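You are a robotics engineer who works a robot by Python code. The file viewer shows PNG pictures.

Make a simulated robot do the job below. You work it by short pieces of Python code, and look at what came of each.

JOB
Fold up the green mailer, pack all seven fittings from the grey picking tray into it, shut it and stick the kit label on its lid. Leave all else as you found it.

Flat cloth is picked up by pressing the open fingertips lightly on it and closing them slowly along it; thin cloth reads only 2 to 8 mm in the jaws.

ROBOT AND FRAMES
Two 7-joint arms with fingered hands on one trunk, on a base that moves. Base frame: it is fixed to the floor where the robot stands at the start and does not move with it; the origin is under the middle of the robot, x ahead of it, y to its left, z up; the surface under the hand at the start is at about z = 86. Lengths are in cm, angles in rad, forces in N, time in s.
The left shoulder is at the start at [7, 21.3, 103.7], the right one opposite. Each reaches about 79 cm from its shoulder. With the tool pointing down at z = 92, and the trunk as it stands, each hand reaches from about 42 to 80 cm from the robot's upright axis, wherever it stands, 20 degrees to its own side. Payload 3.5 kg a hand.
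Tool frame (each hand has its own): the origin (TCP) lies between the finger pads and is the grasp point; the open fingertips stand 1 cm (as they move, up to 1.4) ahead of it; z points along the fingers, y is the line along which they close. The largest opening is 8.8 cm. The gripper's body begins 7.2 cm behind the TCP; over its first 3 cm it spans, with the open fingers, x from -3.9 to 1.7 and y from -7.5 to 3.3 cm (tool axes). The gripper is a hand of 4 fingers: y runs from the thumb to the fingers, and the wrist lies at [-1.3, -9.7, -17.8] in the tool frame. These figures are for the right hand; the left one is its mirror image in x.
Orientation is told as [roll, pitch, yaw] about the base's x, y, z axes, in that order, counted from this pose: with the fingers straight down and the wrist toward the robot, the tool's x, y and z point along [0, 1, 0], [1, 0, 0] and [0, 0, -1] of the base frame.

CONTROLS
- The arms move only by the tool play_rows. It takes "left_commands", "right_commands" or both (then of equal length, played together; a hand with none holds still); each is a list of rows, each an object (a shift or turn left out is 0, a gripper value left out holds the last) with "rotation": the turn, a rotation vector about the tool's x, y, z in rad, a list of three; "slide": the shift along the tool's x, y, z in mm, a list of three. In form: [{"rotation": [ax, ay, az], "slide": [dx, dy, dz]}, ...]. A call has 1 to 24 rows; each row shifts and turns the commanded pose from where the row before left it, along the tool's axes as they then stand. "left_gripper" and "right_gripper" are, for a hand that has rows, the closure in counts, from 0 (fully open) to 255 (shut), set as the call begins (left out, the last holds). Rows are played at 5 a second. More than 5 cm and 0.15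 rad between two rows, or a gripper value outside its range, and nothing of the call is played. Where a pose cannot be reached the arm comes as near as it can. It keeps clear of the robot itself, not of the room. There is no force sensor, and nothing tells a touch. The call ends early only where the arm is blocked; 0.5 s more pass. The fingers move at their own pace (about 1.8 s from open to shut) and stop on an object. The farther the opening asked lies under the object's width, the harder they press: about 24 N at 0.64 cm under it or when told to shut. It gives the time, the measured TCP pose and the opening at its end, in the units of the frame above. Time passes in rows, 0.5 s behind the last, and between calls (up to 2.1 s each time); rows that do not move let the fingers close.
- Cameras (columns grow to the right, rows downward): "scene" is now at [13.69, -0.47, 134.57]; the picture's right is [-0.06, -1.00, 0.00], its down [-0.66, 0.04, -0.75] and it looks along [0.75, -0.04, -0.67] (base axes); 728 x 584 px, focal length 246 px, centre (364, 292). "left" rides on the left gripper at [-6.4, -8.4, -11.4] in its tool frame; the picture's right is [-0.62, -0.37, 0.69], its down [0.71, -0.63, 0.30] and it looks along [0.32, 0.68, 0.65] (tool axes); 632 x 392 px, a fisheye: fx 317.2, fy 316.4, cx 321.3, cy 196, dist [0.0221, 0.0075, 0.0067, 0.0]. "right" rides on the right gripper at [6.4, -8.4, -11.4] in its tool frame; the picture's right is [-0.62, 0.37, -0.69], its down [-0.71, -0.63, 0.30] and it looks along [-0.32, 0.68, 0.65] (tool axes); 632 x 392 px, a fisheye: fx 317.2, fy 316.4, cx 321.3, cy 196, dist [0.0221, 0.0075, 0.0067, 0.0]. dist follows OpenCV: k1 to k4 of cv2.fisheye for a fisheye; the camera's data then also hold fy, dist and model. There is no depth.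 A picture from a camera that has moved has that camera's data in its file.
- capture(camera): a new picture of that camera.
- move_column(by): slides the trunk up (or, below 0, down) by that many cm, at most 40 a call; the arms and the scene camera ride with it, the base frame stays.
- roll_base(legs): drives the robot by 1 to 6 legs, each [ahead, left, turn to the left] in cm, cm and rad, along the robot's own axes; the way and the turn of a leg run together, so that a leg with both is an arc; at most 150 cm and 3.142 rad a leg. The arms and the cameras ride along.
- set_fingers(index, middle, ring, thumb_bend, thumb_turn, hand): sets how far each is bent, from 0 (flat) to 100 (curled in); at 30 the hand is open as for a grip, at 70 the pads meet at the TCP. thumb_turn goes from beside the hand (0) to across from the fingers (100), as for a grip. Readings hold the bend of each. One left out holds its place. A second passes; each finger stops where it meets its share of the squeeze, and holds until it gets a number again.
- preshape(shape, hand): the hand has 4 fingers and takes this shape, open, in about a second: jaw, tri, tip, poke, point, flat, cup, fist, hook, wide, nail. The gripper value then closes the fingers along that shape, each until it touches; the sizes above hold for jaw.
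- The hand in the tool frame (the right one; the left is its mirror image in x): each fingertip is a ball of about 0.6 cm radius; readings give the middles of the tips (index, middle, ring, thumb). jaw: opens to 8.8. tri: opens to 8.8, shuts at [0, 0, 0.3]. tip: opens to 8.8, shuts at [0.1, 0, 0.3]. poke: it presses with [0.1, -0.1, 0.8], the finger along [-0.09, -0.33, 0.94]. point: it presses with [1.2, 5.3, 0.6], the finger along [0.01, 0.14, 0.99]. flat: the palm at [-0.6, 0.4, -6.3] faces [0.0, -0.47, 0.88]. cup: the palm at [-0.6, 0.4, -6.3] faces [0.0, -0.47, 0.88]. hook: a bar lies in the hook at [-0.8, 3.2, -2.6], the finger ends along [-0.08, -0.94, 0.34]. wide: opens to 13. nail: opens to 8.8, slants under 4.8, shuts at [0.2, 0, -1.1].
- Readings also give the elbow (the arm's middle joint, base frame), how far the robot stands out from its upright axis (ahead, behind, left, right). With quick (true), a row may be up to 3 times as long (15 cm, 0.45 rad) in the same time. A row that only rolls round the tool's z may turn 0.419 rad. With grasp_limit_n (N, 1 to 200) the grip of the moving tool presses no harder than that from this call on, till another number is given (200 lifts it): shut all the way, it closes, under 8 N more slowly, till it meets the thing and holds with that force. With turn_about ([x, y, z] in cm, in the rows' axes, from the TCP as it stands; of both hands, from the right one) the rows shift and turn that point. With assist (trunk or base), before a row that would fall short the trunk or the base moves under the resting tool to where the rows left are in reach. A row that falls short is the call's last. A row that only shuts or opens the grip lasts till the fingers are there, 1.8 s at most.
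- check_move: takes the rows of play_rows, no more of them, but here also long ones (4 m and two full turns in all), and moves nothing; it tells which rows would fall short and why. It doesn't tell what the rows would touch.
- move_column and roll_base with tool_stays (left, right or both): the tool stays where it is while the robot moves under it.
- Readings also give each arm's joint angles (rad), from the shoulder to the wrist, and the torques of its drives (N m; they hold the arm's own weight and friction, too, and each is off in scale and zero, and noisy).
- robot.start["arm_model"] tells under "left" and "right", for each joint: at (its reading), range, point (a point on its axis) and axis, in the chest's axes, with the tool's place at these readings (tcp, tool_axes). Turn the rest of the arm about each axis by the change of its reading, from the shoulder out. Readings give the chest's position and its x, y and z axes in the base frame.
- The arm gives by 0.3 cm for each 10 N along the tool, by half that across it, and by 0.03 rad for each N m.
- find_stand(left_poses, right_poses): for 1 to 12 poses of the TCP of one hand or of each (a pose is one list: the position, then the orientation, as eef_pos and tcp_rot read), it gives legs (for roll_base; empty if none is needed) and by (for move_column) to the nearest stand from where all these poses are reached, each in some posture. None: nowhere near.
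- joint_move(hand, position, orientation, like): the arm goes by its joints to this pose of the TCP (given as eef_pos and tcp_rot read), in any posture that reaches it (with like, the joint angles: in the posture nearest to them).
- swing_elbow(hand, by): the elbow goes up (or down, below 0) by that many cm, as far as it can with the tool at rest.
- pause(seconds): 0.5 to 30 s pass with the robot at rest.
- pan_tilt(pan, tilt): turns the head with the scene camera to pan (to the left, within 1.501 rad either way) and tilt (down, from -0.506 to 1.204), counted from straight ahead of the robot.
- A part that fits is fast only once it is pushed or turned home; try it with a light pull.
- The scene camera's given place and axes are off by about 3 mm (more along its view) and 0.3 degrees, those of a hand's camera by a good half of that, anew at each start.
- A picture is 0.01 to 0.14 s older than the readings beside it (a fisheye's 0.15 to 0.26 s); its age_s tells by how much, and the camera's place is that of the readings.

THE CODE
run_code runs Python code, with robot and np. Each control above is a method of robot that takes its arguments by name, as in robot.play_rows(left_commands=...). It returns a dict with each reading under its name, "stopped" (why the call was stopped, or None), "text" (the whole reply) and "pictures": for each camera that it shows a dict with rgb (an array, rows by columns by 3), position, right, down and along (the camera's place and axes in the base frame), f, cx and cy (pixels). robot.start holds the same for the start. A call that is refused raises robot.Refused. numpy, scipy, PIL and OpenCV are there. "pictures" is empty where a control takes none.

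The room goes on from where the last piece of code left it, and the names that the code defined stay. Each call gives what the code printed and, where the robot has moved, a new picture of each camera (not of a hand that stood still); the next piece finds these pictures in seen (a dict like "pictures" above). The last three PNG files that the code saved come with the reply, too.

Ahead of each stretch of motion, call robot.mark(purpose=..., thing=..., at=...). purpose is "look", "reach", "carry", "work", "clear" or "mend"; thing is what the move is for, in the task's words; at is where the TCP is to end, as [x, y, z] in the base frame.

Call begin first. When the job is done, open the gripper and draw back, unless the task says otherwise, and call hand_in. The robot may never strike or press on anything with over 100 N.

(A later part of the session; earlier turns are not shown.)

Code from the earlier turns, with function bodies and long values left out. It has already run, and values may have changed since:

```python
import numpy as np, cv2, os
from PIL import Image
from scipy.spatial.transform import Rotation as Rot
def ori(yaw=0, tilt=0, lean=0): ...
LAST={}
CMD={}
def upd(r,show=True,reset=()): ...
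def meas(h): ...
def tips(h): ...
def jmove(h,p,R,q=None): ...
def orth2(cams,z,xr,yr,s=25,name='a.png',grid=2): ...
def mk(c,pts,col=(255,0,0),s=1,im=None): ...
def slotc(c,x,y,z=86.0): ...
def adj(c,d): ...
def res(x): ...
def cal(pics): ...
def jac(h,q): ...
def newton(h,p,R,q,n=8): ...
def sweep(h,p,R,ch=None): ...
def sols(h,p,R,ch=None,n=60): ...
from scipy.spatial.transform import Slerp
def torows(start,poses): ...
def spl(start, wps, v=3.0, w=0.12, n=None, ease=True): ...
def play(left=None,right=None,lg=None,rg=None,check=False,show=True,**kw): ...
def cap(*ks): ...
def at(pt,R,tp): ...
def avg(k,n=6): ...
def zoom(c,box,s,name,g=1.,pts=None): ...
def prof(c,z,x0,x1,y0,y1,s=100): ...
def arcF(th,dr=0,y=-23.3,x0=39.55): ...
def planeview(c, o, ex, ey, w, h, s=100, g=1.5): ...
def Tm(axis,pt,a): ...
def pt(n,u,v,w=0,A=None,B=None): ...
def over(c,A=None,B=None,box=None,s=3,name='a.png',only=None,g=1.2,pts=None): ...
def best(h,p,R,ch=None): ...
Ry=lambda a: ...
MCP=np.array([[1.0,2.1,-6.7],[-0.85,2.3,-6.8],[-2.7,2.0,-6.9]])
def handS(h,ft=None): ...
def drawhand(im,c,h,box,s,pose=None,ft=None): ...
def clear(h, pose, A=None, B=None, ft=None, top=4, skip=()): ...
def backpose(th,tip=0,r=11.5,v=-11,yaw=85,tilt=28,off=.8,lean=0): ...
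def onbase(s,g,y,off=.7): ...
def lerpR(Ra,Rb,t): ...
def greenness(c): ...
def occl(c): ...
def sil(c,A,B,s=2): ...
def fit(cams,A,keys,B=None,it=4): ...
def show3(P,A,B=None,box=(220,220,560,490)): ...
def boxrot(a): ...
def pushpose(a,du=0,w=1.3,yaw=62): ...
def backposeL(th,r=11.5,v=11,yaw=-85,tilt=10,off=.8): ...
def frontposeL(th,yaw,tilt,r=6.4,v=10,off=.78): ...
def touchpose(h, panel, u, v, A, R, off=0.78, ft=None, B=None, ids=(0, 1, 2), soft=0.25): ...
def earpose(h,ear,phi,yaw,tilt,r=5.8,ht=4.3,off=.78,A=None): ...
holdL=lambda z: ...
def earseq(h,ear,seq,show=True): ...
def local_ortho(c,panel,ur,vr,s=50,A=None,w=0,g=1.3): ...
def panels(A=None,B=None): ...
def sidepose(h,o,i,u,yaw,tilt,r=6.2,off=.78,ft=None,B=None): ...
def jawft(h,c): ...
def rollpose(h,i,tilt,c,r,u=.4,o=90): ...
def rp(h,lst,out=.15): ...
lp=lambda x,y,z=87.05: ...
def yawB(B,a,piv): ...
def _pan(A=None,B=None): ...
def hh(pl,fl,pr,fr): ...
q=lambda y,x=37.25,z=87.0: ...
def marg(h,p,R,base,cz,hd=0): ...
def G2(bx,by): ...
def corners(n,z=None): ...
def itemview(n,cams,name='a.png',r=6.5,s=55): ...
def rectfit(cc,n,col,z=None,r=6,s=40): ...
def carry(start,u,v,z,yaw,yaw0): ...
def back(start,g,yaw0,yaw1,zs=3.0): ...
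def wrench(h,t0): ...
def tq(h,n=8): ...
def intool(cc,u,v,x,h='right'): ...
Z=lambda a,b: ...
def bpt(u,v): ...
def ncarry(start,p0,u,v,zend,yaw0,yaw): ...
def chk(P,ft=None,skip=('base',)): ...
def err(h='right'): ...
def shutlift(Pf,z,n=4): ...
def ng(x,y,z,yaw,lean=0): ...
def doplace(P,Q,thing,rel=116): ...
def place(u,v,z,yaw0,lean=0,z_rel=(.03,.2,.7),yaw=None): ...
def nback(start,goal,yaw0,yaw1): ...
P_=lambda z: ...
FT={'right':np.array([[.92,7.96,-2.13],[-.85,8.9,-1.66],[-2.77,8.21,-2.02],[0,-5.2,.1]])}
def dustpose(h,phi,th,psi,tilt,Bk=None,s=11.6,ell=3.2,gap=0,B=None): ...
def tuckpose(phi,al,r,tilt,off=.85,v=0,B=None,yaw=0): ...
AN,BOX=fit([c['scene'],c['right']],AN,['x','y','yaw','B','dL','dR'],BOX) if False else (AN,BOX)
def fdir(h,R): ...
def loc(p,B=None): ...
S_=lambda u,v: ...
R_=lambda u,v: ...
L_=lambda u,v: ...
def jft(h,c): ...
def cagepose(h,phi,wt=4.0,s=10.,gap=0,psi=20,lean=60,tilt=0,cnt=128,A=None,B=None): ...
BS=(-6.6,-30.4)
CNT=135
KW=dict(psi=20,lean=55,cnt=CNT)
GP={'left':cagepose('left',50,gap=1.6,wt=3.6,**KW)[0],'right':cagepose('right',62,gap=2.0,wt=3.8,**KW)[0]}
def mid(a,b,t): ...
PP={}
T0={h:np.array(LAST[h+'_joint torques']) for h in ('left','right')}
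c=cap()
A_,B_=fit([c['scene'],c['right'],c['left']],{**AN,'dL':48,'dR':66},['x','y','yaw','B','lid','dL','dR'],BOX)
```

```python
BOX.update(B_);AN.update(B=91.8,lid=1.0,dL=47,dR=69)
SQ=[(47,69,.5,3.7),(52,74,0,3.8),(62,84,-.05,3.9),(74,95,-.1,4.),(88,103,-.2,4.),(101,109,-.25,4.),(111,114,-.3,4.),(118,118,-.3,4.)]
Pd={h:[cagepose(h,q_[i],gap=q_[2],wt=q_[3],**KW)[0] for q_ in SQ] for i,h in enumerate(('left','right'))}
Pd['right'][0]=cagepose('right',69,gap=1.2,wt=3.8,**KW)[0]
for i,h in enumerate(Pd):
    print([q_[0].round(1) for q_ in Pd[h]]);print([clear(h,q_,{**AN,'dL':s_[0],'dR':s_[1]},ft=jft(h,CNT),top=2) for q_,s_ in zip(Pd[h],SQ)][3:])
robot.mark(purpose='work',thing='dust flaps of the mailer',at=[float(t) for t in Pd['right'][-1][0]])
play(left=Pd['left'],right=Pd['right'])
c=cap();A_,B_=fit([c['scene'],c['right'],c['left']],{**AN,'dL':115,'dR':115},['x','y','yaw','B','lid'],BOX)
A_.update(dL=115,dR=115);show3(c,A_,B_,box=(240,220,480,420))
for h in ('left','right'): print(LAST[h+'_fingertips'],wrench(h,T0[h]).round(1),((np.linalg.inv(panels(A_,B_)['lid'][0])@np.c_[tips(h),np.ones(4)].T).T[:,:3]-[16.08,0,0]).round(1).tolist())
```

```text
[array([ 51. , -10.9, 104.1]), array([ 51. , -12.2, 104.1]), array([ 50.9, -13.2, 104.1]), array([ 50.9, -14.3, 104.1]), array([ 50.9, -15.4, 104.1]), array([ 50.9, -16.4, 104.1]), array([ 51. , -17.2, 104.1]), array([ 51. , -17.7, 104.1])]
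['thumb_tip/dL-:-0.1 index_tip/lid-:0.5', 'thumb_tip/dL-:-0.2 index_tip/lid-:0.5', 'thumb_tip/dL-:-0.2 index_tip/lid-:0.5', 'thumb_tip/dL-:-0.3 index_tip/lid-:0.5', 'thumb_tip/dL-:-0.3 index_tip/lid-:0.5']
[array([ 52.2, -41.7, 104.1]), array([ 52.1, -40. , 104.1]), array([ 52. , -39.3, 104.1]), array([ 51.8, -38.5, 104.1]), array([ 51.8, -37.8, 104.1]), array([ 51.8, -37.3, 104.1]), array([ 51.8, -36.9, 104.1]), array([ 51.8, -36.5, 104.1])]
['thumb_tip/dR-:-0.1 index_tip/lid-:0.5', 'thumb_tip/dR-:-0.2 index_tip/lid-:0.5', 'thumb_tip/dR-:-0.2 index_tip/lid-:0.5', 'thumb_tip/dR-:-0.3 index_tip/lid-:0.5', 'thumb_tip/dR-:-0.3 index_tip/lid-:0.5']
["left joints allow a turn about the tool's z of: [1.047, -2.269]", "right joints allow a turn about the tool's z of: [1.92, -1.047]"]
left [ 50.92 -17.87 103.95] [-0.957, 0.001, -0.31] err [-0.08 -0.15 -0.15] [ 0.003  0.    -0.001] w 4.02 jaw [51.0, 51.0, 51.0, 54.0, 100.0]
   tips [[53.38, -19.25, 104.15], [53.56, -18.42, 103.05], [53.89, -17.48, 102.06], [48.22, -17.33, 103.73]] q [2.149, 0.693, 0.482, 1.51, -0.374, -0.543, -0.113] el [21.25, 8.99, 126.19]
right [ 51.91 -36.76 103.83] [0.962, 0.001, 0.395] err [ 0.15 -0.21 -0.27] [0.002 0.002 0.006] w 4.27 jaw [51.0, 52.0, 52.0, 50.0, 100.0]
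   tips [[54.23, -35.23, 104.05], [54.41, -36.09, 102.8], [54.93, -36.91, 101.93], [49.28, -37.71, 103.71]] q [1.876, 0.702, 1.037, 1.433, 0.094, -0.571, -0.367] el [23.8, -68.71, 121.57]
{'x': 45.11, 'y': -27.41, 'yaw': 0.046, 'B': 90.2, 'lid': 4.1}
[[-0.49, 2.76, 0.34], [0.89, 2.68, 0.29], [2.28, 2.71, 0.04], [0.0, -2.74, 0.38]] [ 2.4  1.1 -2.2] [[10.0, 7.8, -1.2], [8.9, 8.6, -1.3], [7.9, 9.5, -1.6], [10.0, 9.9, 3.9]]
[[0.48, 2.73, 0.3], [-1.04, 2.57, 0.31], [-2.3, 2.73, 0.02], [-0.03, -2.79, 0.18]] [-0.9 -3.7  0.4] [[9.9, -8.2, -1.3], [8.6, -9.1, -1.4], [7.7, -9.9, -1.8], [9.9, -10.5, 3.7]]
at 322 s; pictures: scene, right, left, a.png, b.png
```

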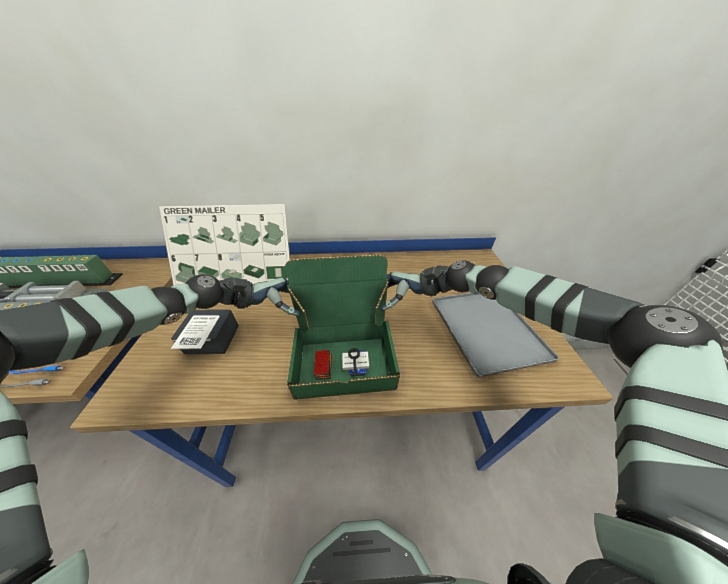

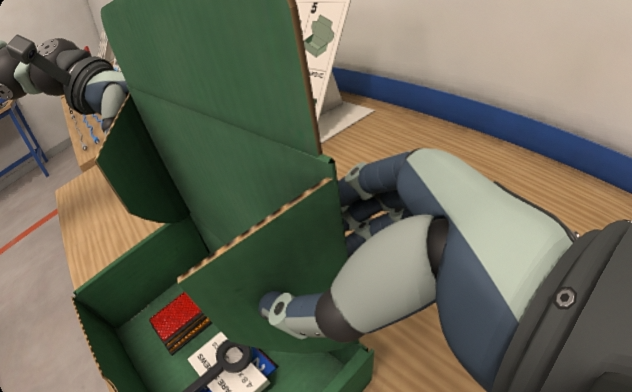

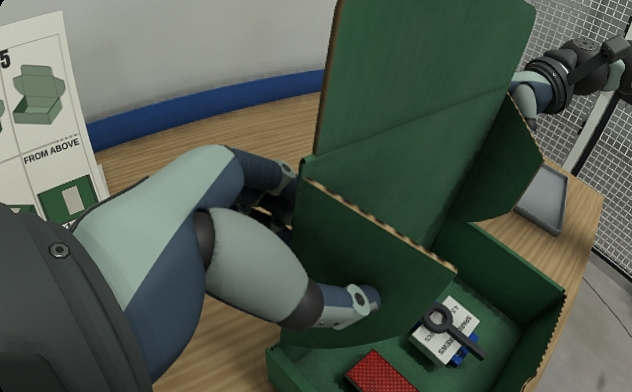

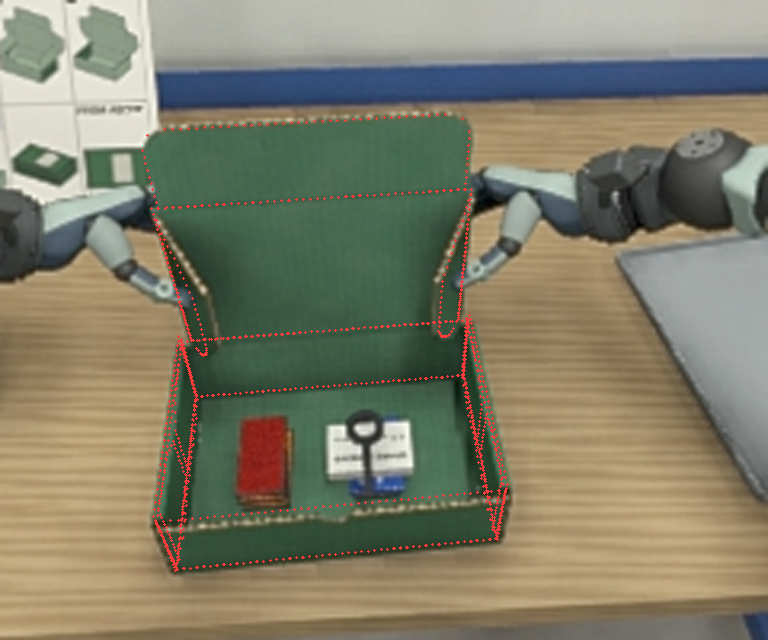

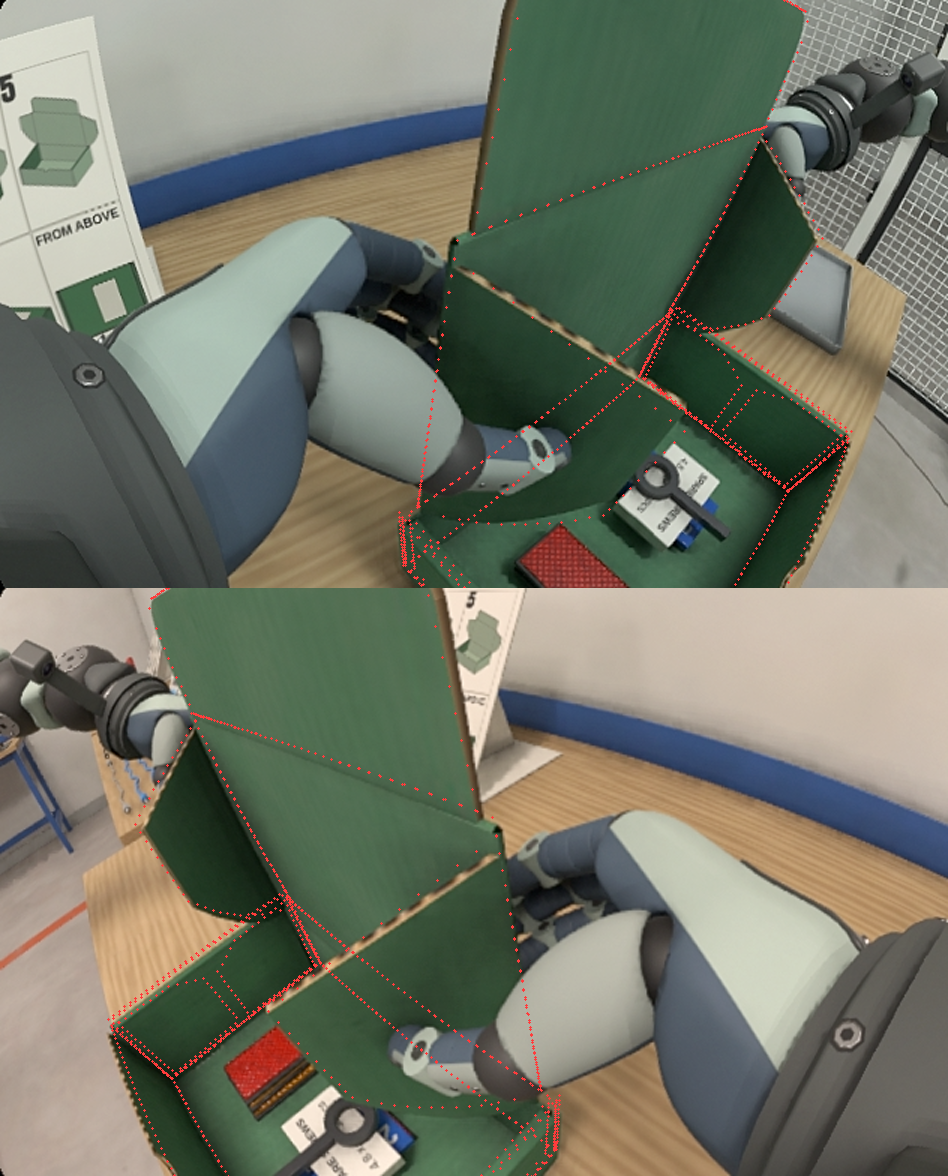

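```python
c1=c;c=cap();A2,B2=fit([c['scene'],c['right'],c['left']],A_,['x','y','yaw','B','lid'],B_);BOX.update(B2)
print(MCP)
def tA(th,ph,Bk=None):
    Bk=min(91.5,88+th*.4) if Bk is None else Bk
    return {**AN,'B':Bk,'lid':90+th-Bk,'tuck':ph,'dL':87,'dR':87}
def plough(th,ph,T,v=-4.,ell=2.4,gap=0,B=None,yaw=0,Bk=None):
    A=tA(th,ph,Bk);R=ori(np.degrees((B or BOX)['yaw'])+yaw,T);d=R@(FT['left'][1]-MCP[1]*[-1,1,1]);d/=np.linalg.norm(d)
    Tm_=panels(A,B)['tuck'][0];ev=Tm_[:3,1];nf=Tm_[:3,2];d-=ev*(d@ev);d/=np.linalg.norm(d);nn=np.cross(d,ev);nn*=np.sign(nn[2])
    tipE=pt('tuck',39.1,v,-.16,A,B)+nn*(.75+gap)+d*ell;tipF=pt('tuck',39.1-ell,v,-.16-.62-gap,A,B)
    return at(tipE if (tipE-tipF)@nf<0 and ph<100 and th+ph<135 else tipF,R,FT['left'][1]),A
TP=[(4,0,40),(9,3,41),(12,15,43),(12,32,45),(12,50,46),(13,68,46),(16,83,44),(22,90,40),(32,94,34),(42,98,28),(52,102,22),(59,104,17),(64,105,14),(68,103,12),(70,101,12)]
for dx in (0,6):
  print('box x',BOX['x']+dx)
  for t in TP:
    B={**BOX,'x':BOX['x']+dx};P,A=plough(*t,B=B)
    print(t,P[0].round(1),'edge',loc(pt('tuck',39.1,0,-.16,A,B),B)[0,[0,2]].round(1),[marg('left',*P,BS,cz) for cz in (115.7,126)],clear('left',P,A,B,ft=FT['left'],top=4) if dx==0 else '')
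def backpose(v=-5.5,w=6.6,gap=.2,tilt=14,lean=-18,yaw=90,B=None):
    R=ori(np.degrees((B or BOX)['yaw'])+yaw,tilt,lean);return at(pt('base',8.3+.16+.6+gap,v+4.9,w,AN,B),R,jft('right',0)[0])
for lean in (-18,18):
  for tilt in (10,20):
    P=backpose(lean=lean,tilt=tilt);print(lean,tilt,P[0].round(1),loc(P[0]+jft('right',0)@P[1].T).round(1).tolist(),marg('right',*P,BS,115.7),clear('right',P,tA(3,0),ft=jft('right',0),top=6))
```

```text
{'x': 45.1, 'y': -27.42, 'yaw': 0.046, 'B': 89.7, 'lid': 4.8}
[[ 1.    2.1  -6.7 ]
 [-0.85  2.3  -6.8 ]
 [-2.7   2.   -6.9 ]]
box x 45.09771953233293
(4, 0, 40) [ 48.7 -32.1 110.7] edge [ 6.8 30.9] ['0.26', '0.35'] ring/tuck+:-0.2 middle/tuck-:0.1 index/tuck+:0.4 ring_tip/tuck-:1.0
(9, 3, 41) [ 46.1 -32.2 110.4] edge [ 4.2 30.6] ['0.19', '0.27'] ring/tuck+:-0.2 middle/tuck-:0.1 index/tuck+:0.4 ring_tip/tuck-:1.0
(12, 15, 43) [ 43.8 -32.3 109.6] edge [ 1.6 29.9] ['0.12', '0.18'] ring/tuck+:-0.1 middle/tuck-:0.1 index/tuck-:0.4 ring_tip/tuck-:0.9
(12, 32, 45) [ 42.3 -32.4 108.3] edge [-0.1 28.7] ['0.08', '0.12'] ring/tuck-:-0.1 middle/tuck-:0.1 index/tuck-:0.4 ring_tip/tuck-:0.8
(12, 50, 46) [ 41.1 -32.5 106.5] edge [-1.5 26.9] ['0.04', '0.07'] ring/tuck-:-0.1 middle/tuck-:0.1 index/tuck-:0.4 ring_tip/tuck-:0.6
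(13, 68, 46) [ 40.  -32.5 104.2] edge [-2.5 24.7] ['0.01', '0.04'] ring/tuck-:-0.1 middle/tuck-:0.1 ring_tip/tuck-:0.2 index/tuck-:0.4
(16, 83, 44) [ 38.9 -32.6 101.9] edge [-3.4 22.3] ['0.00', '0.04'] ring/tuck-:-0.3 ring_tip/tuck-:-0.3 middle/tuck-:0.1 middle_tip/tuck-:0.1
(22, 90, 40) [ 36.9 -32.7 100.6] edge [-4.6 20.2] ['X0', '0.02'] ring_tip/tuck-:-0.1 middle_tip/tuck-:0.0 ring/tuck-:0.2 middle/tuck-:0.3
(32, 94, 34) [ 34.1 -32.8  98.9] edge [-6.3 17.4] ['X1', '0.00'] middle_tip/tuck-:0.0 ring_tip/tuck-:0.2 middle/tuck-:0.6 ring/tuck-:0.8
(42, 98, 28) [ 31.9 -32.9  97. ] edge [-7.3 14.4] ['X1', '0.01'] middle_tip/tuck-:0.0 ring_tip/tuck-:0.5 middle/tuck-:0.9 index_tip/tuck-:1.1
(52, 102, 22) [ 30.2 -33.   95. ] edge [-7.8 11.4] ['X1', '0.04'] middle_tip/tuck-:0.0 ring_tip/tuck-:0.8 middle/tuck-:1.0 index_tip/tuck-:1.1
(59, 104, 17) [ 29.4 -33.   93.7] edge [-7.9  9.4] ['X1', '0.07'] middle_tip/tuck-:0.0 ring_tip/tuck-:0.9 index_tip/tuck-:1.0 middle/tuck-:1.0
(64, 105, 14) [ 28.9 -33.   92.7] edge [-7.9  8. ] ['X0', '0.10'] middle_tip/tuck-:0.0 index_tip/tuck-:0.9 middle/tuck-:1.0 ring_tip/tuck-:1.0
(68, 103, 12) [ 28.5 -33.   91.9] edge [-8.1  6.9] ['X0', '0.12'] middle_tip/tuck-:0.0 index_tip/tuck-:0.9 middle_tip/F+:0.9 middle/tuck-:1.0
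(70, 101, 12) [ 28.3 -33.1  91.4] edge [-8.3  6.4] ['X1', '0.12'] middle_tip/tuck-:0.0 middle_tip/F-:0.4 ring_tip/F-:0.7 index_tip/tuck-:0.9
box x 51.09771953233293
(4, 0, 40) [ 54.7 -32.1 110.7] edge [ 6.8 30.9] ['0.46', '0.56'] 
(9, 3, 41) [ 52.1 -32.2 110.4] edge [ 4.2 30.6] ['0.39', '0.47'] 
(12, 15, 43) [ 49.8 -32.3 109.6] edge [ 1.6 29.9] ['0.32', '0.38'] 
(12, 32, 45) [ 48.3 -32.4 108.3] edge [-0.1 28.7] ['0.28', '0.33'] 
(12, 50, 46) [ 47.1 -32.5 106.5] edge [-1.5 26.9] ['0.25', '0.28'] 
(13, 68, 46) [ 46.  -32.5 104.2] edge [-2.5 24.7] ['0.22', '0.25'] 
(16, 83, 44) [ 44.9 -32.6 101.9] edge [-3.4 22.3] ['0.20', '0.24'] 
(22, 90, 40) [ 42.9 -32.7 100.6] edge [-4.6 20.2] ['0.16', '0.23'] 
(32, 94, 34) [ 40.1 -32.8  98.9] edge [-6.3 17.4] ['0.09', '0.20'] 
(42, 98, 28) [ 37.9 -32.9  97. ] edge [-7.3 14.4] ['0.05', '0.20'] 
(52, 102, 22) [ 36.2 -33.   95. ] edge [-7.8 11.4] ['0.03', '0.22'] 
(59, 104, 17) [ 35.4 -33.   93.7] edge [-7.9  9.4] ['0.03', '0.25'] 
(64, 105, 14) [ 34.9 -33.   92.7] edge [-7.9  8. ] ['0.03', '0.27'] 
(68, 103, 12) [ 34.5 -33.   91.9] edge [-8.1  6.9] ['0.05', '0.28'] 
(70, 101, 12) [ 34.3 -33.1  91.4] edge [-8.3  6.4] ['0.04', '0.28'] 
-18 10 [ 55.3 -32.5  92.4] [[9.3, -0.6, 6.6], [10.6, -0.5, 7.0], [11.8, -0.6, 7.7], [10.3, -10.8, 5.1]] 0.63 flange/dR-:-2.3 flange/lid+:-2.1 thumb/lid+:-1.6 palm/lid+:-1.2 index/lid-:-0.6 middle/lid-:-0.5
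-18 20 [ 55.5 -32.3  91.6] [[9.3, -0.6, 6.6], [10.6, -0.5, 7.0], [11.8, -0.6, 7.7], [10.8, -10.4, 3.5]] 0.66 palm/dR+:-1.5 thumb/lid-:-1.5 palm/lid+:-1.4 index/lid-:-0.7 flange/dR-:-0.6 thumb/B-:-0.6
18 10 [ 54.9 -32.5  92.1] [[9.3, -0.6, 6.6], [10.6, -0.5, 6.1], [12.0, -0.6, 6.0], [9.2, -10.8, 4.8]] X2 thumb_tip/B-:0.1 index_tip/B-:0.2 index/B-:0.3 thumb/B-:0.3 index/lid-:0.5 thumb/lid-:0.7
18 20 [ 54.6 -32.4  91.2] [[9.3, -0.6, 6.6], [10.6, -0.5, 6.1], [12.0, -0.6, 6.0], [8.7, -10.4, 3.2]] X1 thumb_tip/B-:-0.4 thumb/B-:-0.3 index_tip/B-:0.2 index/B-:0.3 thumb/lid-:0.3 index/lid-:0.4
at 322 s; pictures: none, as the robot has not moved
```

```python
def plough(th,ph,T,v=4.5,ell=2.4,gap=0,B=None,yaw=0,Bk=None,h='right'):
    A=tA(th,ph,Bk);R=ori(np.degrees((B or BOX)['yaw'])+yaw,T);d=R@(FT[h][1]-MCP[1]*[1 if h=='right' else -1,1,1]);d/=np.linalg.norm(d)
    Tm_=panels(A,B)['tuck'][0];ev=Tm_[:3,1];d-=ev*(d@ev);d/=np.linalg.norm(d);nf=Tm_[:3,2];nn=np.cross(d,ev);nn*=np.sign(nn[2])
    tipE=pt('tuck',39.1,v,-.16,A,B)+nn*(.8+gap)+d*ell;tipF=pt('tuck',39.1-ell,v,-.16-.62-gap,A,B)
    return at(tipE if (tipE-tipF)@nf<0 and th+ph<120 else tipF,R,FT[h][1]),A
def backpose(v=8.,w=6.6,gap=.2,psi=35,lean=55,tilt=0,B=None,u0=8.3):
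    R=ori(np.degrees((B or BOX)['yaw'])-psi,tilt,-lean);return at(pt('base',u0+.16+.6+gap,v,w,AN,B),R,jft('left',0)[0])
for bx in (52,55):
    B={**BOX,'x':bx}
    for yw in (0,10):
        print(bx,yw,[marg('right',*plough(*t,B=B,yaw=yw)[0],BS,115.7) for t in TP[::2]],[marg('right',*plough(*t,B=B,yaw=yw)[0],BS,125) for t in TP[::2]])
    for psi,lean,v in ((25,55,9),(35,55,8),(45,55,6.8),(45,35,6.8)):
        P=backpose(v=v,psi=psi,lean=lean,B=B);print('  ',psi,lean,P[0].round(1),loc(P[0]+jft('left',0)@P[1].T,B).round(1).tolist(),marg('left',*P,BS,115.7),marg('left',*P,BS,125),clear('left',P,tA(3,0),B,ft=jft('left',0),top=5))
```

```text
52 0 ['0.45', '0.41', '0.34', '0.29', '0.18', '0.12', '0.10', '0.01'] ['0.48', '0.47', '0.37', '0.33', '0.28', '0.28', '0.31', '0.33']
52 10 ['0.57', '0.57', '0.52', '0.48', '0.37', '0.29', '0.16', '0.16'] ['0.61', '0.67', '0.56', '0.50', '0.47', '0.47', '0.48', '0.49']
   25 55 [ 56.4 -15.6  92.5] [[9.3, 9.0, 6.6], [9.6, 9.7, 5.4], [10.1, 10.6, 4.4], [0.0, 13.7, 6.2]] 0.81 0.29 index/B-:0.0 index/lid-:-0.0 index/dL-:0.1 index_tip/B-:0.2 thumb_tip/oL-:0.2
   35 55 [ 56.9 -15.9  92.5] [[9.3, 8.0, 6.6], [9.7, 8.6, 5.4], [10.3, 9.5, 4.4], [1.0, 14.2, 6.2]] X0 X2 index_tip/B-:0.2 index/B-:0.3 index/lid-:0.3 index/dL-:0.7 middle_tip/B-:0.7
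   45 55 [ 57.6 -16.5  92.5] [[9.3, 6.8, 6.6], [9.8, 7.3, 5.4], [10.6, 8.0, 4.4], [2.2, 14.4, 6.2]] X2 X3 index_tip/B-:0.2 index/B-:0.4 index/lid-:0.6 middle_tip/B-:0.8 index_tip/lid-:0.9
   45 35 [ 57.6 -16.4  92.7] [[9.3, 6.8, 6.6], [10.1, 7.6, 5.8], [11.0, 8.5, 5.2], [2.3, 14.4, 6.4]] 0.29 X1 index/B-:0.2 index/lid-:0.2 index_tip/B-:0.2 palm/dL-:0.3 palm/lid-:0.3
55 0 ['0.42', '0.51', '0.44', '0.39', '0.28', '0.20', '0.07', '0.08'] ['0.47', '0.54', '0.47', '0.43', '0.38', '0.37', '0.39', '0.40']
55 10 ['0.57', '0.59', '0.65', '0.59', '0.46', '0.38', '0.25', '0.25'] ['0.59', '0.63', '0.59', '0.52', '0.57', '0.57', '0.56', '0.47']
   25 55 [ 59.4 -15.6  92.5] [[9.3, 9.0, 6.6], [9.6, 9.7, 5.4], [10.1, 10.6, 4.4], [0.0, 13.7, 6.2]] 0.35 X1 index/B-:0.0 index/lid-:-0.0 index/dL-:0.1 index_tip/B-:0.2 thumb_tip/oL-:0.2
   35 55 [ 59.9 -15.9  92.5] [[9.3, 8.0, 6.6], [9.7, 8.6, 5.4], [10.3, 9.5, 4.4], [1.0, 14.2, 6.2]] X2 X3 index_tip/B-:0.2 index/B-:0.3 index/lid-:0.3 index/dL-:0.7 middle_tip/B-:0.7
   45 55 [ 60.6 -16.5  92.5] [[9.3, 6.8, 6.6], [9.8, 7.3, 5.4], [10.6, 8.0, 4.4], [2.2, 14.4, 6.2]] X3 X5 index_tip/B-:0.2 index/B-:0.4 index/lid-:0.6 middle_tip/B-:0.8 index_tip/lid-:0.9
   45 35 [ 60.6 -16.4  92.7] [[9.3, 6.8, 6.6], [10.1, 7.6, 5.8], [11.0, 8.5, 5.2], [2.3, 14.4, 6.4]] X1 X2 index/B-:0.2 index/lid-:0.2 index_tip/B-:0.2 palm/dL-:0.3 palm/lid-:0.3
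at 322 s; pictures: none, as the robot has not moved
```

```python
for bx in (45.1,48,50):
    B={**BOX,'x':bx}
    for yw in (15,25,35):
        print(bx,yw,[marg('right',*plough(*t,B=B,yaw=yw)[0],BS,115.7) for t in TP[::2]])
    for psi,lean,v in ((30,55,8.6),(38,55,7.6)):
        P=backpose(v=v,psi=psi,lean=lean,B=B,w=6.2,gap=.3);print('  ',psi,lean,P[0].round(1),loc(P[0]+jft('left',0)@P[1].T,B).round(1)[3],marg('left',*P,BS,115.7),clear('left',P,tA(3,0),B,ft=jft('left',0),top=5))
B={**BOX,'x':50}
for t in TP: P,A=plough(*t,B=B,yaw=15);print(t,P[0].round(1),clear('right',P,A,B,ft=FT['right'],top=5))
```

```text
45.1 15 ['0.49', '0.36', '0.27', '0.24', '0.15', '0.13', '0.01', '0.00']
45.1 25 ['0.53', '0.34', '0.23', '0.20', '0.09', '0.07', '0.10', '0.12']
45.1 35 ['0.55', '0.33', '0.23', '0.20', '0.08', '0.05', '0.08', '0.09']
   30 55 [ 49.8 -15.7  92.1] [ 0.6 14.1  5.8] 1.17 index/B-:0.2 index/lid-:0.3 index_tip/B-:0.3 index/dL-:0.4 index/oL+:0.5
   38 55 [ 50.3 -16.1  92.1] [ 1.4 14.3  5.8] 0.98 index_tip/B-:0.3 index/B-:0.4 index/lid-:0.6 middle_tip/B-:0.8 thumb_tip/oL-:0.8
48 15 ['0.59', '0.45', '0.36', '0.32', '0.22', '0.19', '0.12', '0.12']
48 25 ['0.64', '0.43', '0.32', '0.29', '0.18', '0.16', '0.19', '0.20']
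48 35 ['0.67', '0.44', '0.33', '0.30', '0.17', '0.14', '0.17', '0.18']
   30 55 [ 52.7 -15.7  92.1] [ 0.6 14.1  5.8] 0.98 index/B-:0.2 index/lid-:0.3 index_tip/B-:0.3 index/dL-:0.4 index/oL+:0.5
   38 55 [ 53.2 -16.1  92.1] [ 1.4 14.3  5.8] 0.71 index_tip/B-:0.3 index/B-:0.4 index/lid-:0.6 middle_tip/B-:0.8 thumb_tip/oL-:0.8
50 15 ['0.64', '0.48', '0.43', '0.39', '0.28', '0.25', '0.19', '0.19']
50 25 ['0.73', '0.50', '0.39', '0.35', '0.25', '0.22', '0.25', '0.26']
50 35 ['0.75', '0.52', '0.41', '0.37', '0.24', '0.20', '0.23', '0.24']
   30 55 [ 54.7 -15.7  92.1] [ 0.6 14.1  5.8] 0.80 index/B-:0.2 index/lid-:0.3 index_tip/B-:0.3 index/dL-:0.4 index/oL+:0.5
   38 55 [ 55.2 -16.1  92.1] [ 1.4 14.3  5.8] 0.36 index_tip/B-:0.3 index/B-:0.4 index/lid-:0.6 middle_tip/B-:0.8 thumb_tip/oL-:0.8
(4, 0, 40) [ 53.1 -23.4 110.8] ring/tuck-:-0.2 middle/tuck+:0.2 index/tuck-:0.5 index_tip/tuck-:0.9 ring_tip/tuck-:1.5
(9, 3, 41) [ 50.6 -23.5 110.5] ring/tuck-:-0.2 middle/tuck+:0.2 index/tuck-:0.5 index_tip/tuck-:0.9 ring_tip/tuck-:1.5
(12, 15, 43) [ 48.3 -23.6 109.6] ring/tuck-:-0.3 middle/tuck-:0.2 index/tuck-:0.5 index_tip/tuck-:0.9 ring_tip/tuck-:1.4
(12, 32, 45) [ 46.7 -23.6 108.3] ring/tuck-:-0.3 middle/tuck-:0.2 index/tuck-:0.5 index_tip/tuck-:0.9 ring_tip/tuck-:1.2
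(12, 50, 46) [ 45.5 -23.6 106.6] ring/tuck-:-0.3 middle/tuck-:0.2 index/tuck-:0.6 ring_tip/tuck-:0.9 index_tip/tuck-:1.0
(13, 68, 46) [ 44.4 -23.6 104.3] ring/tuck-:-0.3 middle/tuck-:0.2 ring_tip/tuck-:0.3 index/tuck-:0.6 index_tip/tuck-:0.9
(16, 83, 44) [ 43.4 -23.8 102. ] ring/tuck-:-0.3 ring_tip/tuck-:-0.3 middle/tuck-:0.1 middle_tip/tuck-:0.2 index/tuck-:0.5
(22, 90, 40) [ 41.4 -24.  100.6] ring_tip/tuck-:-0.3 middle_tip/tuck-:0.0 ring/tuck-:-0.0 middle/tuck-:0.3 index_tip/tuck-:0.9
(32, 94, 34) [ 38.6 -24.3  98.9] ring_tip/tuck-:-0.1 middle_tip/tuck-:0.0 ring/tuck-:0.5 middle/tuck-:0.6 index_tip/tuck-:1.2
(42, 98, 28) [ 36.4 -24.6  97. ] middle_tip/tuck-:0.0 ring_tip/tuck-:0.1 middle/tuck-:0.9 ring/tuck-:0.9 index_tip/tuck-:1.5
(52, 102, 22) [ 34.8 -24.8  95. ] middle_tip/tuck-:0.0 ring_tip/tuck-:0.3 middle/tuck-:1.0 ring/tuck-:1.2 index_tip/tuck-:1.5
(59, 104, 17) [ 33.9 -24.9  93.7] middle_tip/tuck-:0.0 ring_tip/tuck-:0.4 middle/tuck-:1.0 ring/tuck-:1.3 index_tip/tuck-:1.5
(64, 105, 14) [ 33.5 -25.   92.7] middle_tip/tuck-:0.0 ring_tip/tuck-:0.4 middle/tuck-:1.0 ring/tuck-:1.3 index_tip/tuck-:1.4
(68, 103, 12) [ 33.1 -25.1  91.9] middle_tip/tuck-:0.0 ring_tip/tuck-:0.5 middle_tip/F+:0.9 ring_tip/F-:0.9 middle/tuck-:1.0
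(70, 101, 12) [ 32.9 -25.1  91.4] middle_tip/tuck-:0.0 middle_tip/F-:0.4 ring_tip/F-:0.4 ring_tip/tuck-:0.5 middle/F-:1.0
at 322 s; pictures: none, as the robot has not moved
```

```python
ex=np.array([np.cos(BOX['yaw']),np.sin(BOX['yaw']),0])
Pd={h:spl(CMD[h],[(CMD[h][0]+ex*6.6,CMD[h][1])],n=5) for h in ('left','right')}
robot.mark(purpose='mend',thing='mailer, slid back from the table edge',at=[float(t) for t in Pd['right'][-1][0]])
play(left=Pd['left'],right=Pd['right'],show=False)
c=cap();A_,B_=fit([c['scene'],c['right'],c['left']],{**AN,'dL':120,'dR':118,'B':88,'lid':-3},['x','y','yaw','B','lid'],{**BOX,'x':BOX['x']+5.5})
show3(c,A_,B_,box=(240,200,480,400))
for h in ('left','right'): print(LAST[h+'_fingertips'],wrench(h,T0[h]).round(1),((np.linalg.inv(panels(A_,B_)['lid'][0])@np.c_[tips(h),np.ones(4)].T).T[:,:3]-[16.08,0,0]).round(1).tolist())
```

```text
["left joints allow a turn about the tool's z of: [0.698, -1.571]", "right joints allow a turn about the tool's z of: [1.222, -0.524]"]
{'x': 47.21, 'y': -27.39, 'yaw': 0.05, 'B': 92.1, 'lid': -25.8}
[[-0.49, 2.76, 0.34], [0.89, 2.68, 0.29], [2.28, 2.71, 0.04], [0.1, -2.77, 0.18]] [ 6.1 -5.5 -5.7] [[11.6, 7.7, -0.9], [10.7, 8.5, -1.5], [9.9, 9.5, -2.3], [9.2, 10.1, 3.6]]
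[[0.48, 2.73, 0.3], [-1.04, 2.57, 0.31], [-2.3, 2.73, 0.02], [-0.02, -2.75, 0.19]] [ 0.8  1.2 -2.1] [[11.6, -8.0, -0.9], [10.5, -8.9, -1.5], [9.9, -9.7, -2.3], [9.2, -10.2, 3.6]]
at 323 s; pictures: scene, right, left, a.png, b.png
```

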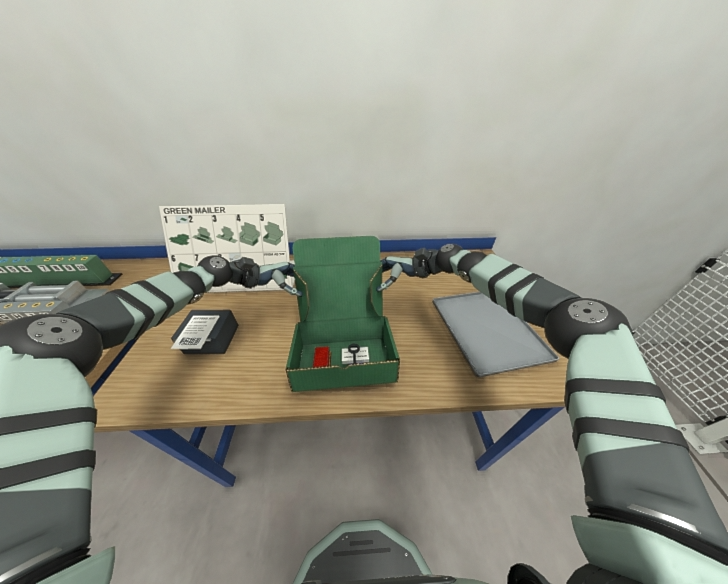

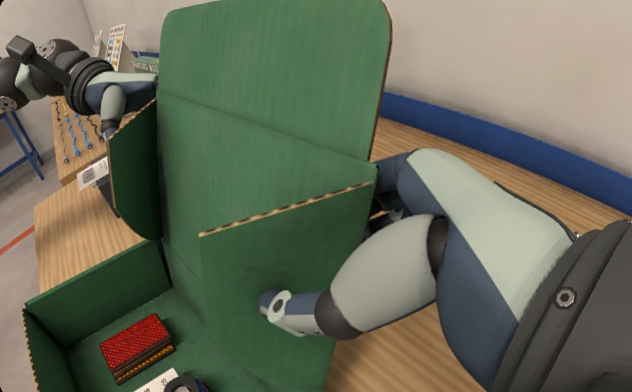

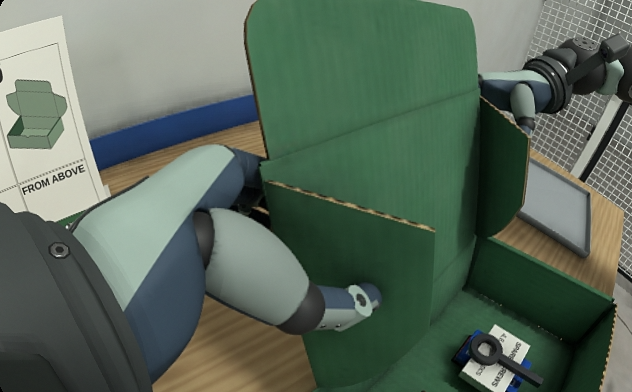

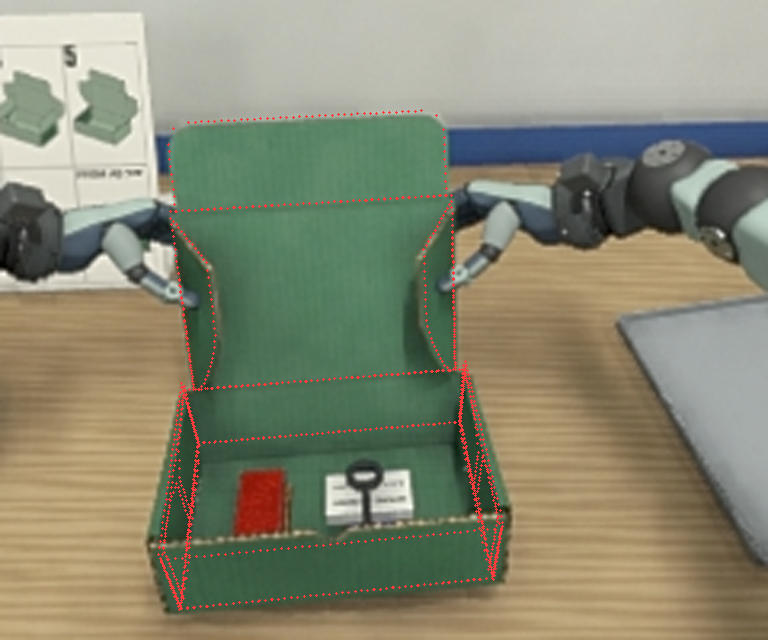

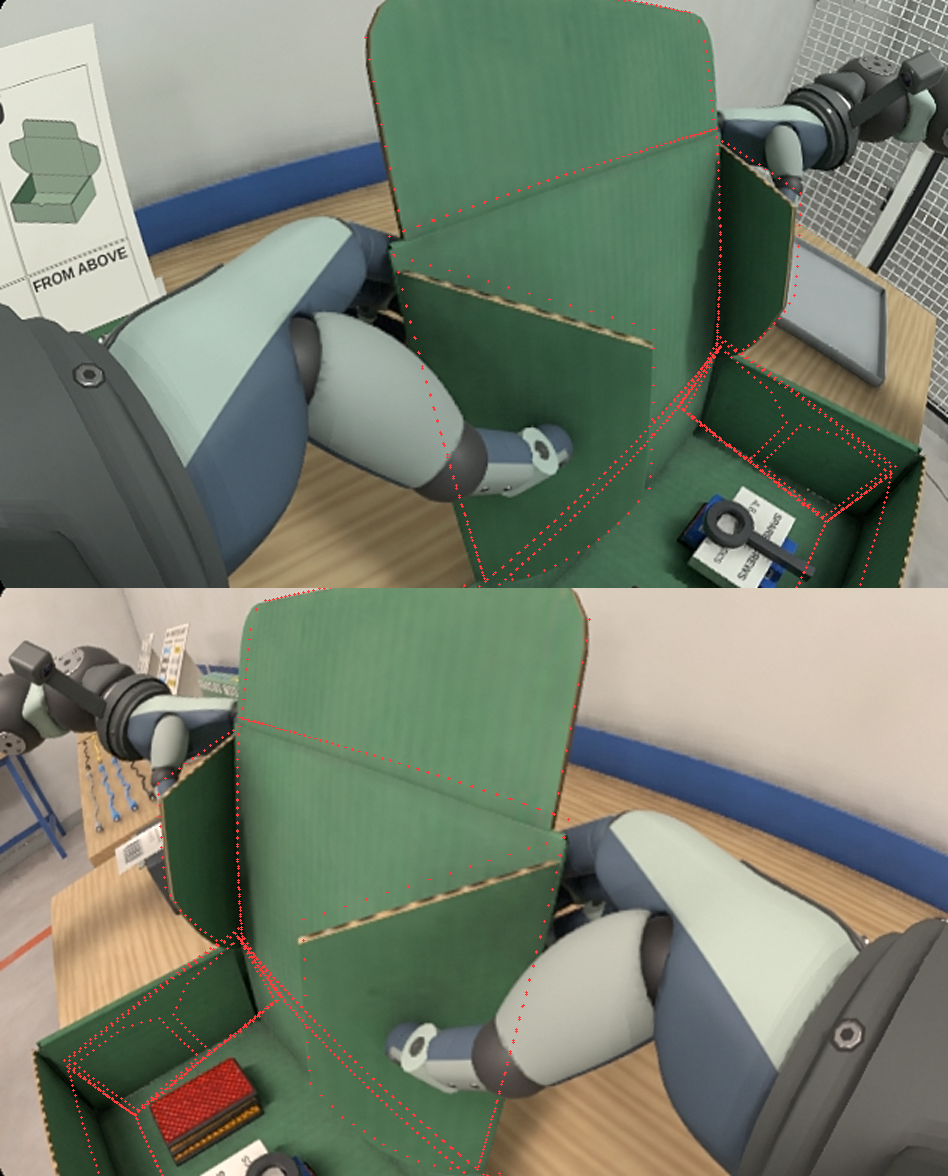

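```python
c=cap()
best=None
for t0 in (8,-8):
    a,b=fit([c['scene'],c['right'],c['left']],{**A_,'tip':t0,'B':86,'lid':-12},['x','y','yaw','B','lid','tip'],{**B_,'x':45.5})
    print(panels(a,b)['base'][1].round(1).tolist())
    if t0==8: A3,B3=a,b
    else: A4,B4=a,b
Image.fromarray(np.hstack([over(c['scene'],a,b,box=(260,220,430,400),s=4,name=None) for a,b in ((A3,B3),(A4,B4))])).save('a.png')
```

```text
{'x': 46.6, 'y': -27.43, 'yaw': 0.041, 'B': 83.7, 'lid': -7.5, 'tip': 1.3}
[[38.9, -40.4, 86.4], [55.3, -39.7, 86.7], [54.3, -14.5, 86.7], [37.9, -15.2, 86.3]]
{'x': 46.01, 'y': -27.44, 'yaw': 0.053, 'B': 80.7, 'lid': -12.0, 'tip': -0.5}
[[38.5, -40.5, 86.1], [54.9, -39.6, 86.0], [53.5, -14.4, 86.0], [37.2, -15.3, 86.2]]
at 323 s; pictures: a.png
```

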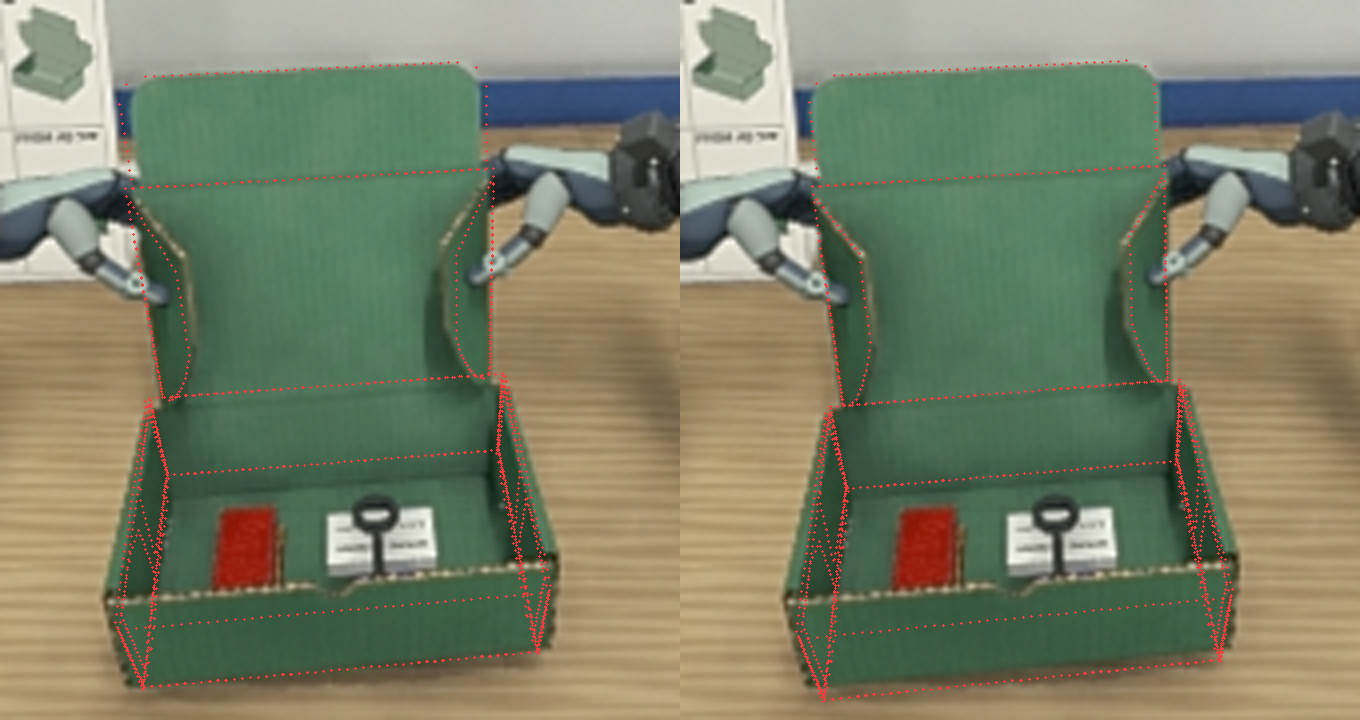

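```python
_pan1=_pan
def _pan(A=None,B=None):
    o=_pan1(A,B);r=(A or {}).get('pitch',0)
    if r:
        T=o['base'][0];M=T@Tm((0,1,0),(8.3 if r>0 else -8.3,0,-.15),r)@np.linalg.inv(T)
        o={k:(M@v[0],v[1]@M[:3,:3].T+M[:3,3]) for k,v in o.items()}
    return o
A3,B3=fit([c['scene'],c['right'],c['left']],{**A_,'tip':0,'pitch':7,'B':87,'lid':-12},['x','y','yaw','B','lid','pitch'],{**B_,'x':45.1})
print(panels(A3,B3)['base'][1].round(1).tolist());show3(c,A3,B3,box=(240,200,480,400))
```

```text
{'x': 45.1, 'y': -27.5, 'yaw': 0.053, 'B': 83.1, 'lid': -5.4, 'pitch': 9.5}
[[37.8, -40.5, 88.9], [54.0, -39.6, 86.2], [52.6, -14.5, 86.2], [36.5, -15.3, 88.9]]
at 323 s; pictures: a.png, b.png
```

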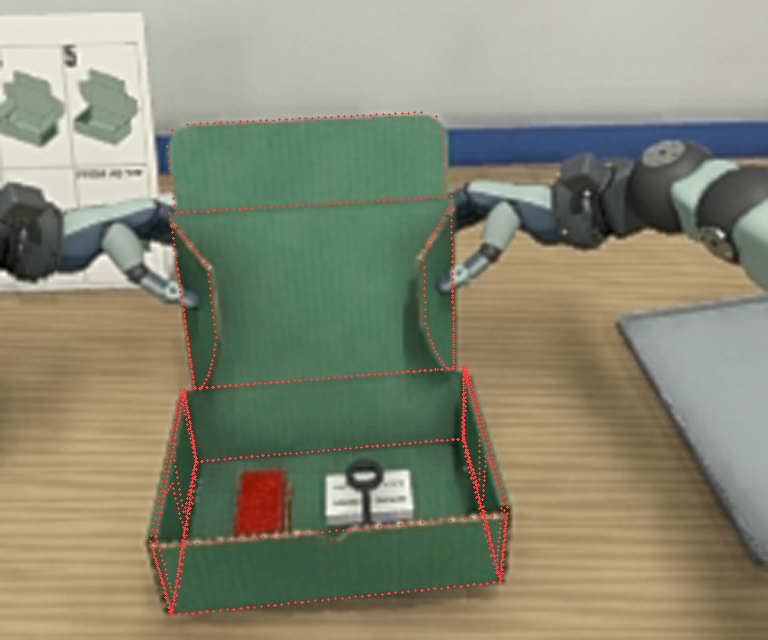

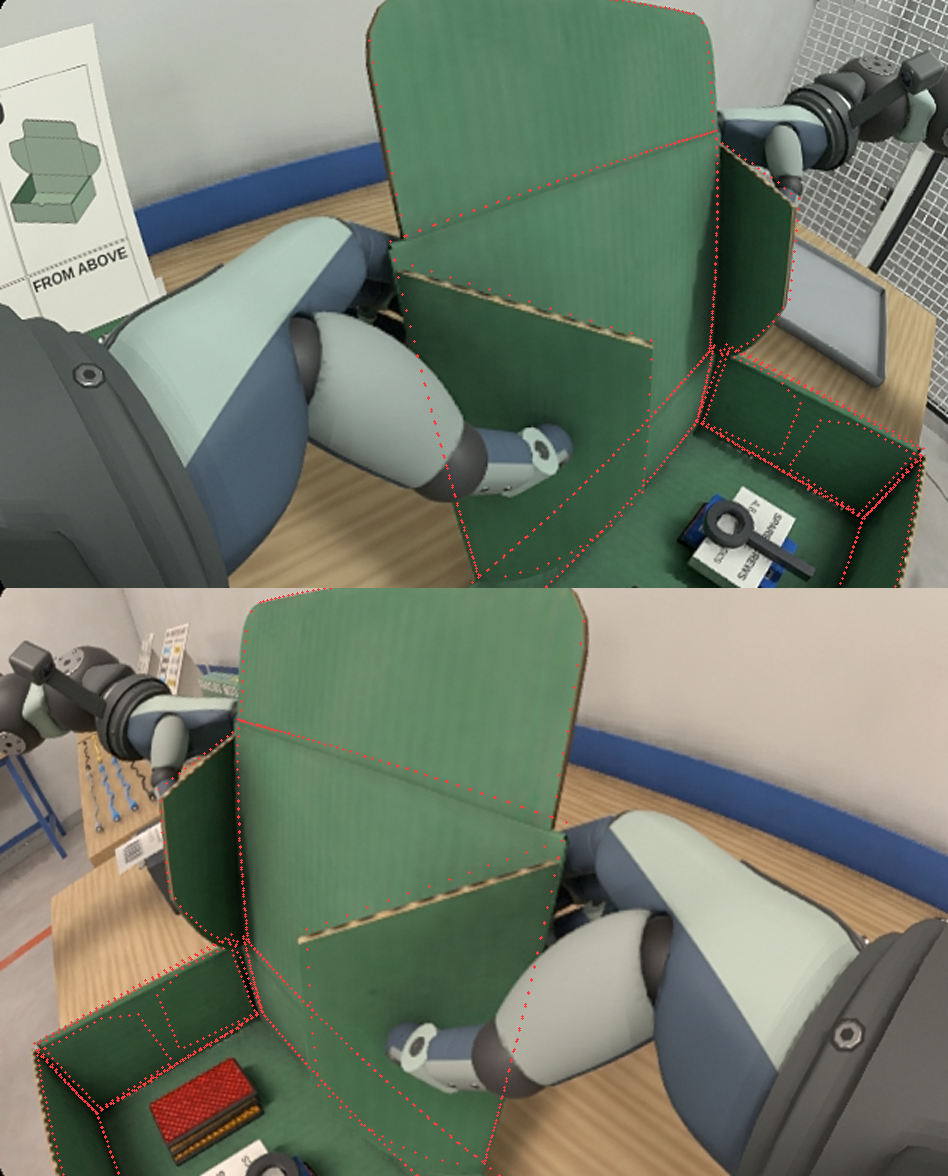

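```python
ey=np.array([-ex[1],ex[0],0]);Pd={}
for h,sg in (('left',1),('right',-1)):
    p,R=CMD[h];Pd[h]=[(p-ex*a+ey*sg*b+[0,0,z_],R) for a,b,z_ in ((1.2,0,0),(2.6,0,0),(3.9,0,0),(5.0,0,0),(5.8,.5,0),(6.2,1.7,0),(6.3,3.4,0),(6.3,5.4,-.3),(6.3,7.,-.8))]
robot.mark(purpose='clear',thing='dust flaps of the mailer',at=[float(t) for t in Pd['right'][-1][0]])
play(left=Pd['left'],right=Pd['right'],show=False)
c=cap();A_,B_=fit([c['scene'],c['right'],c['left']],{**AN,'dL':88,'dR':86,'B':88,'lid':0},['x','y','yaw','B','lid','dL','dR'],BOX)
show3(c,A_,B_,box=(240,220,480,420))
```

```text
["left joints allow a turn about the tool's z of: [0.873, -2.094]", "right joints allow a turn about the tool's z of: [1.92, -0.873]"]
{'x': 44.84, 'y': -27.46, 'yaw': 0.046, 'B': 87.4, 'lid': -0.8, 'dL': 93.3, 'dR': 89.9}
at 326 s; pictures: scene, right, left, a.png, b.png
```

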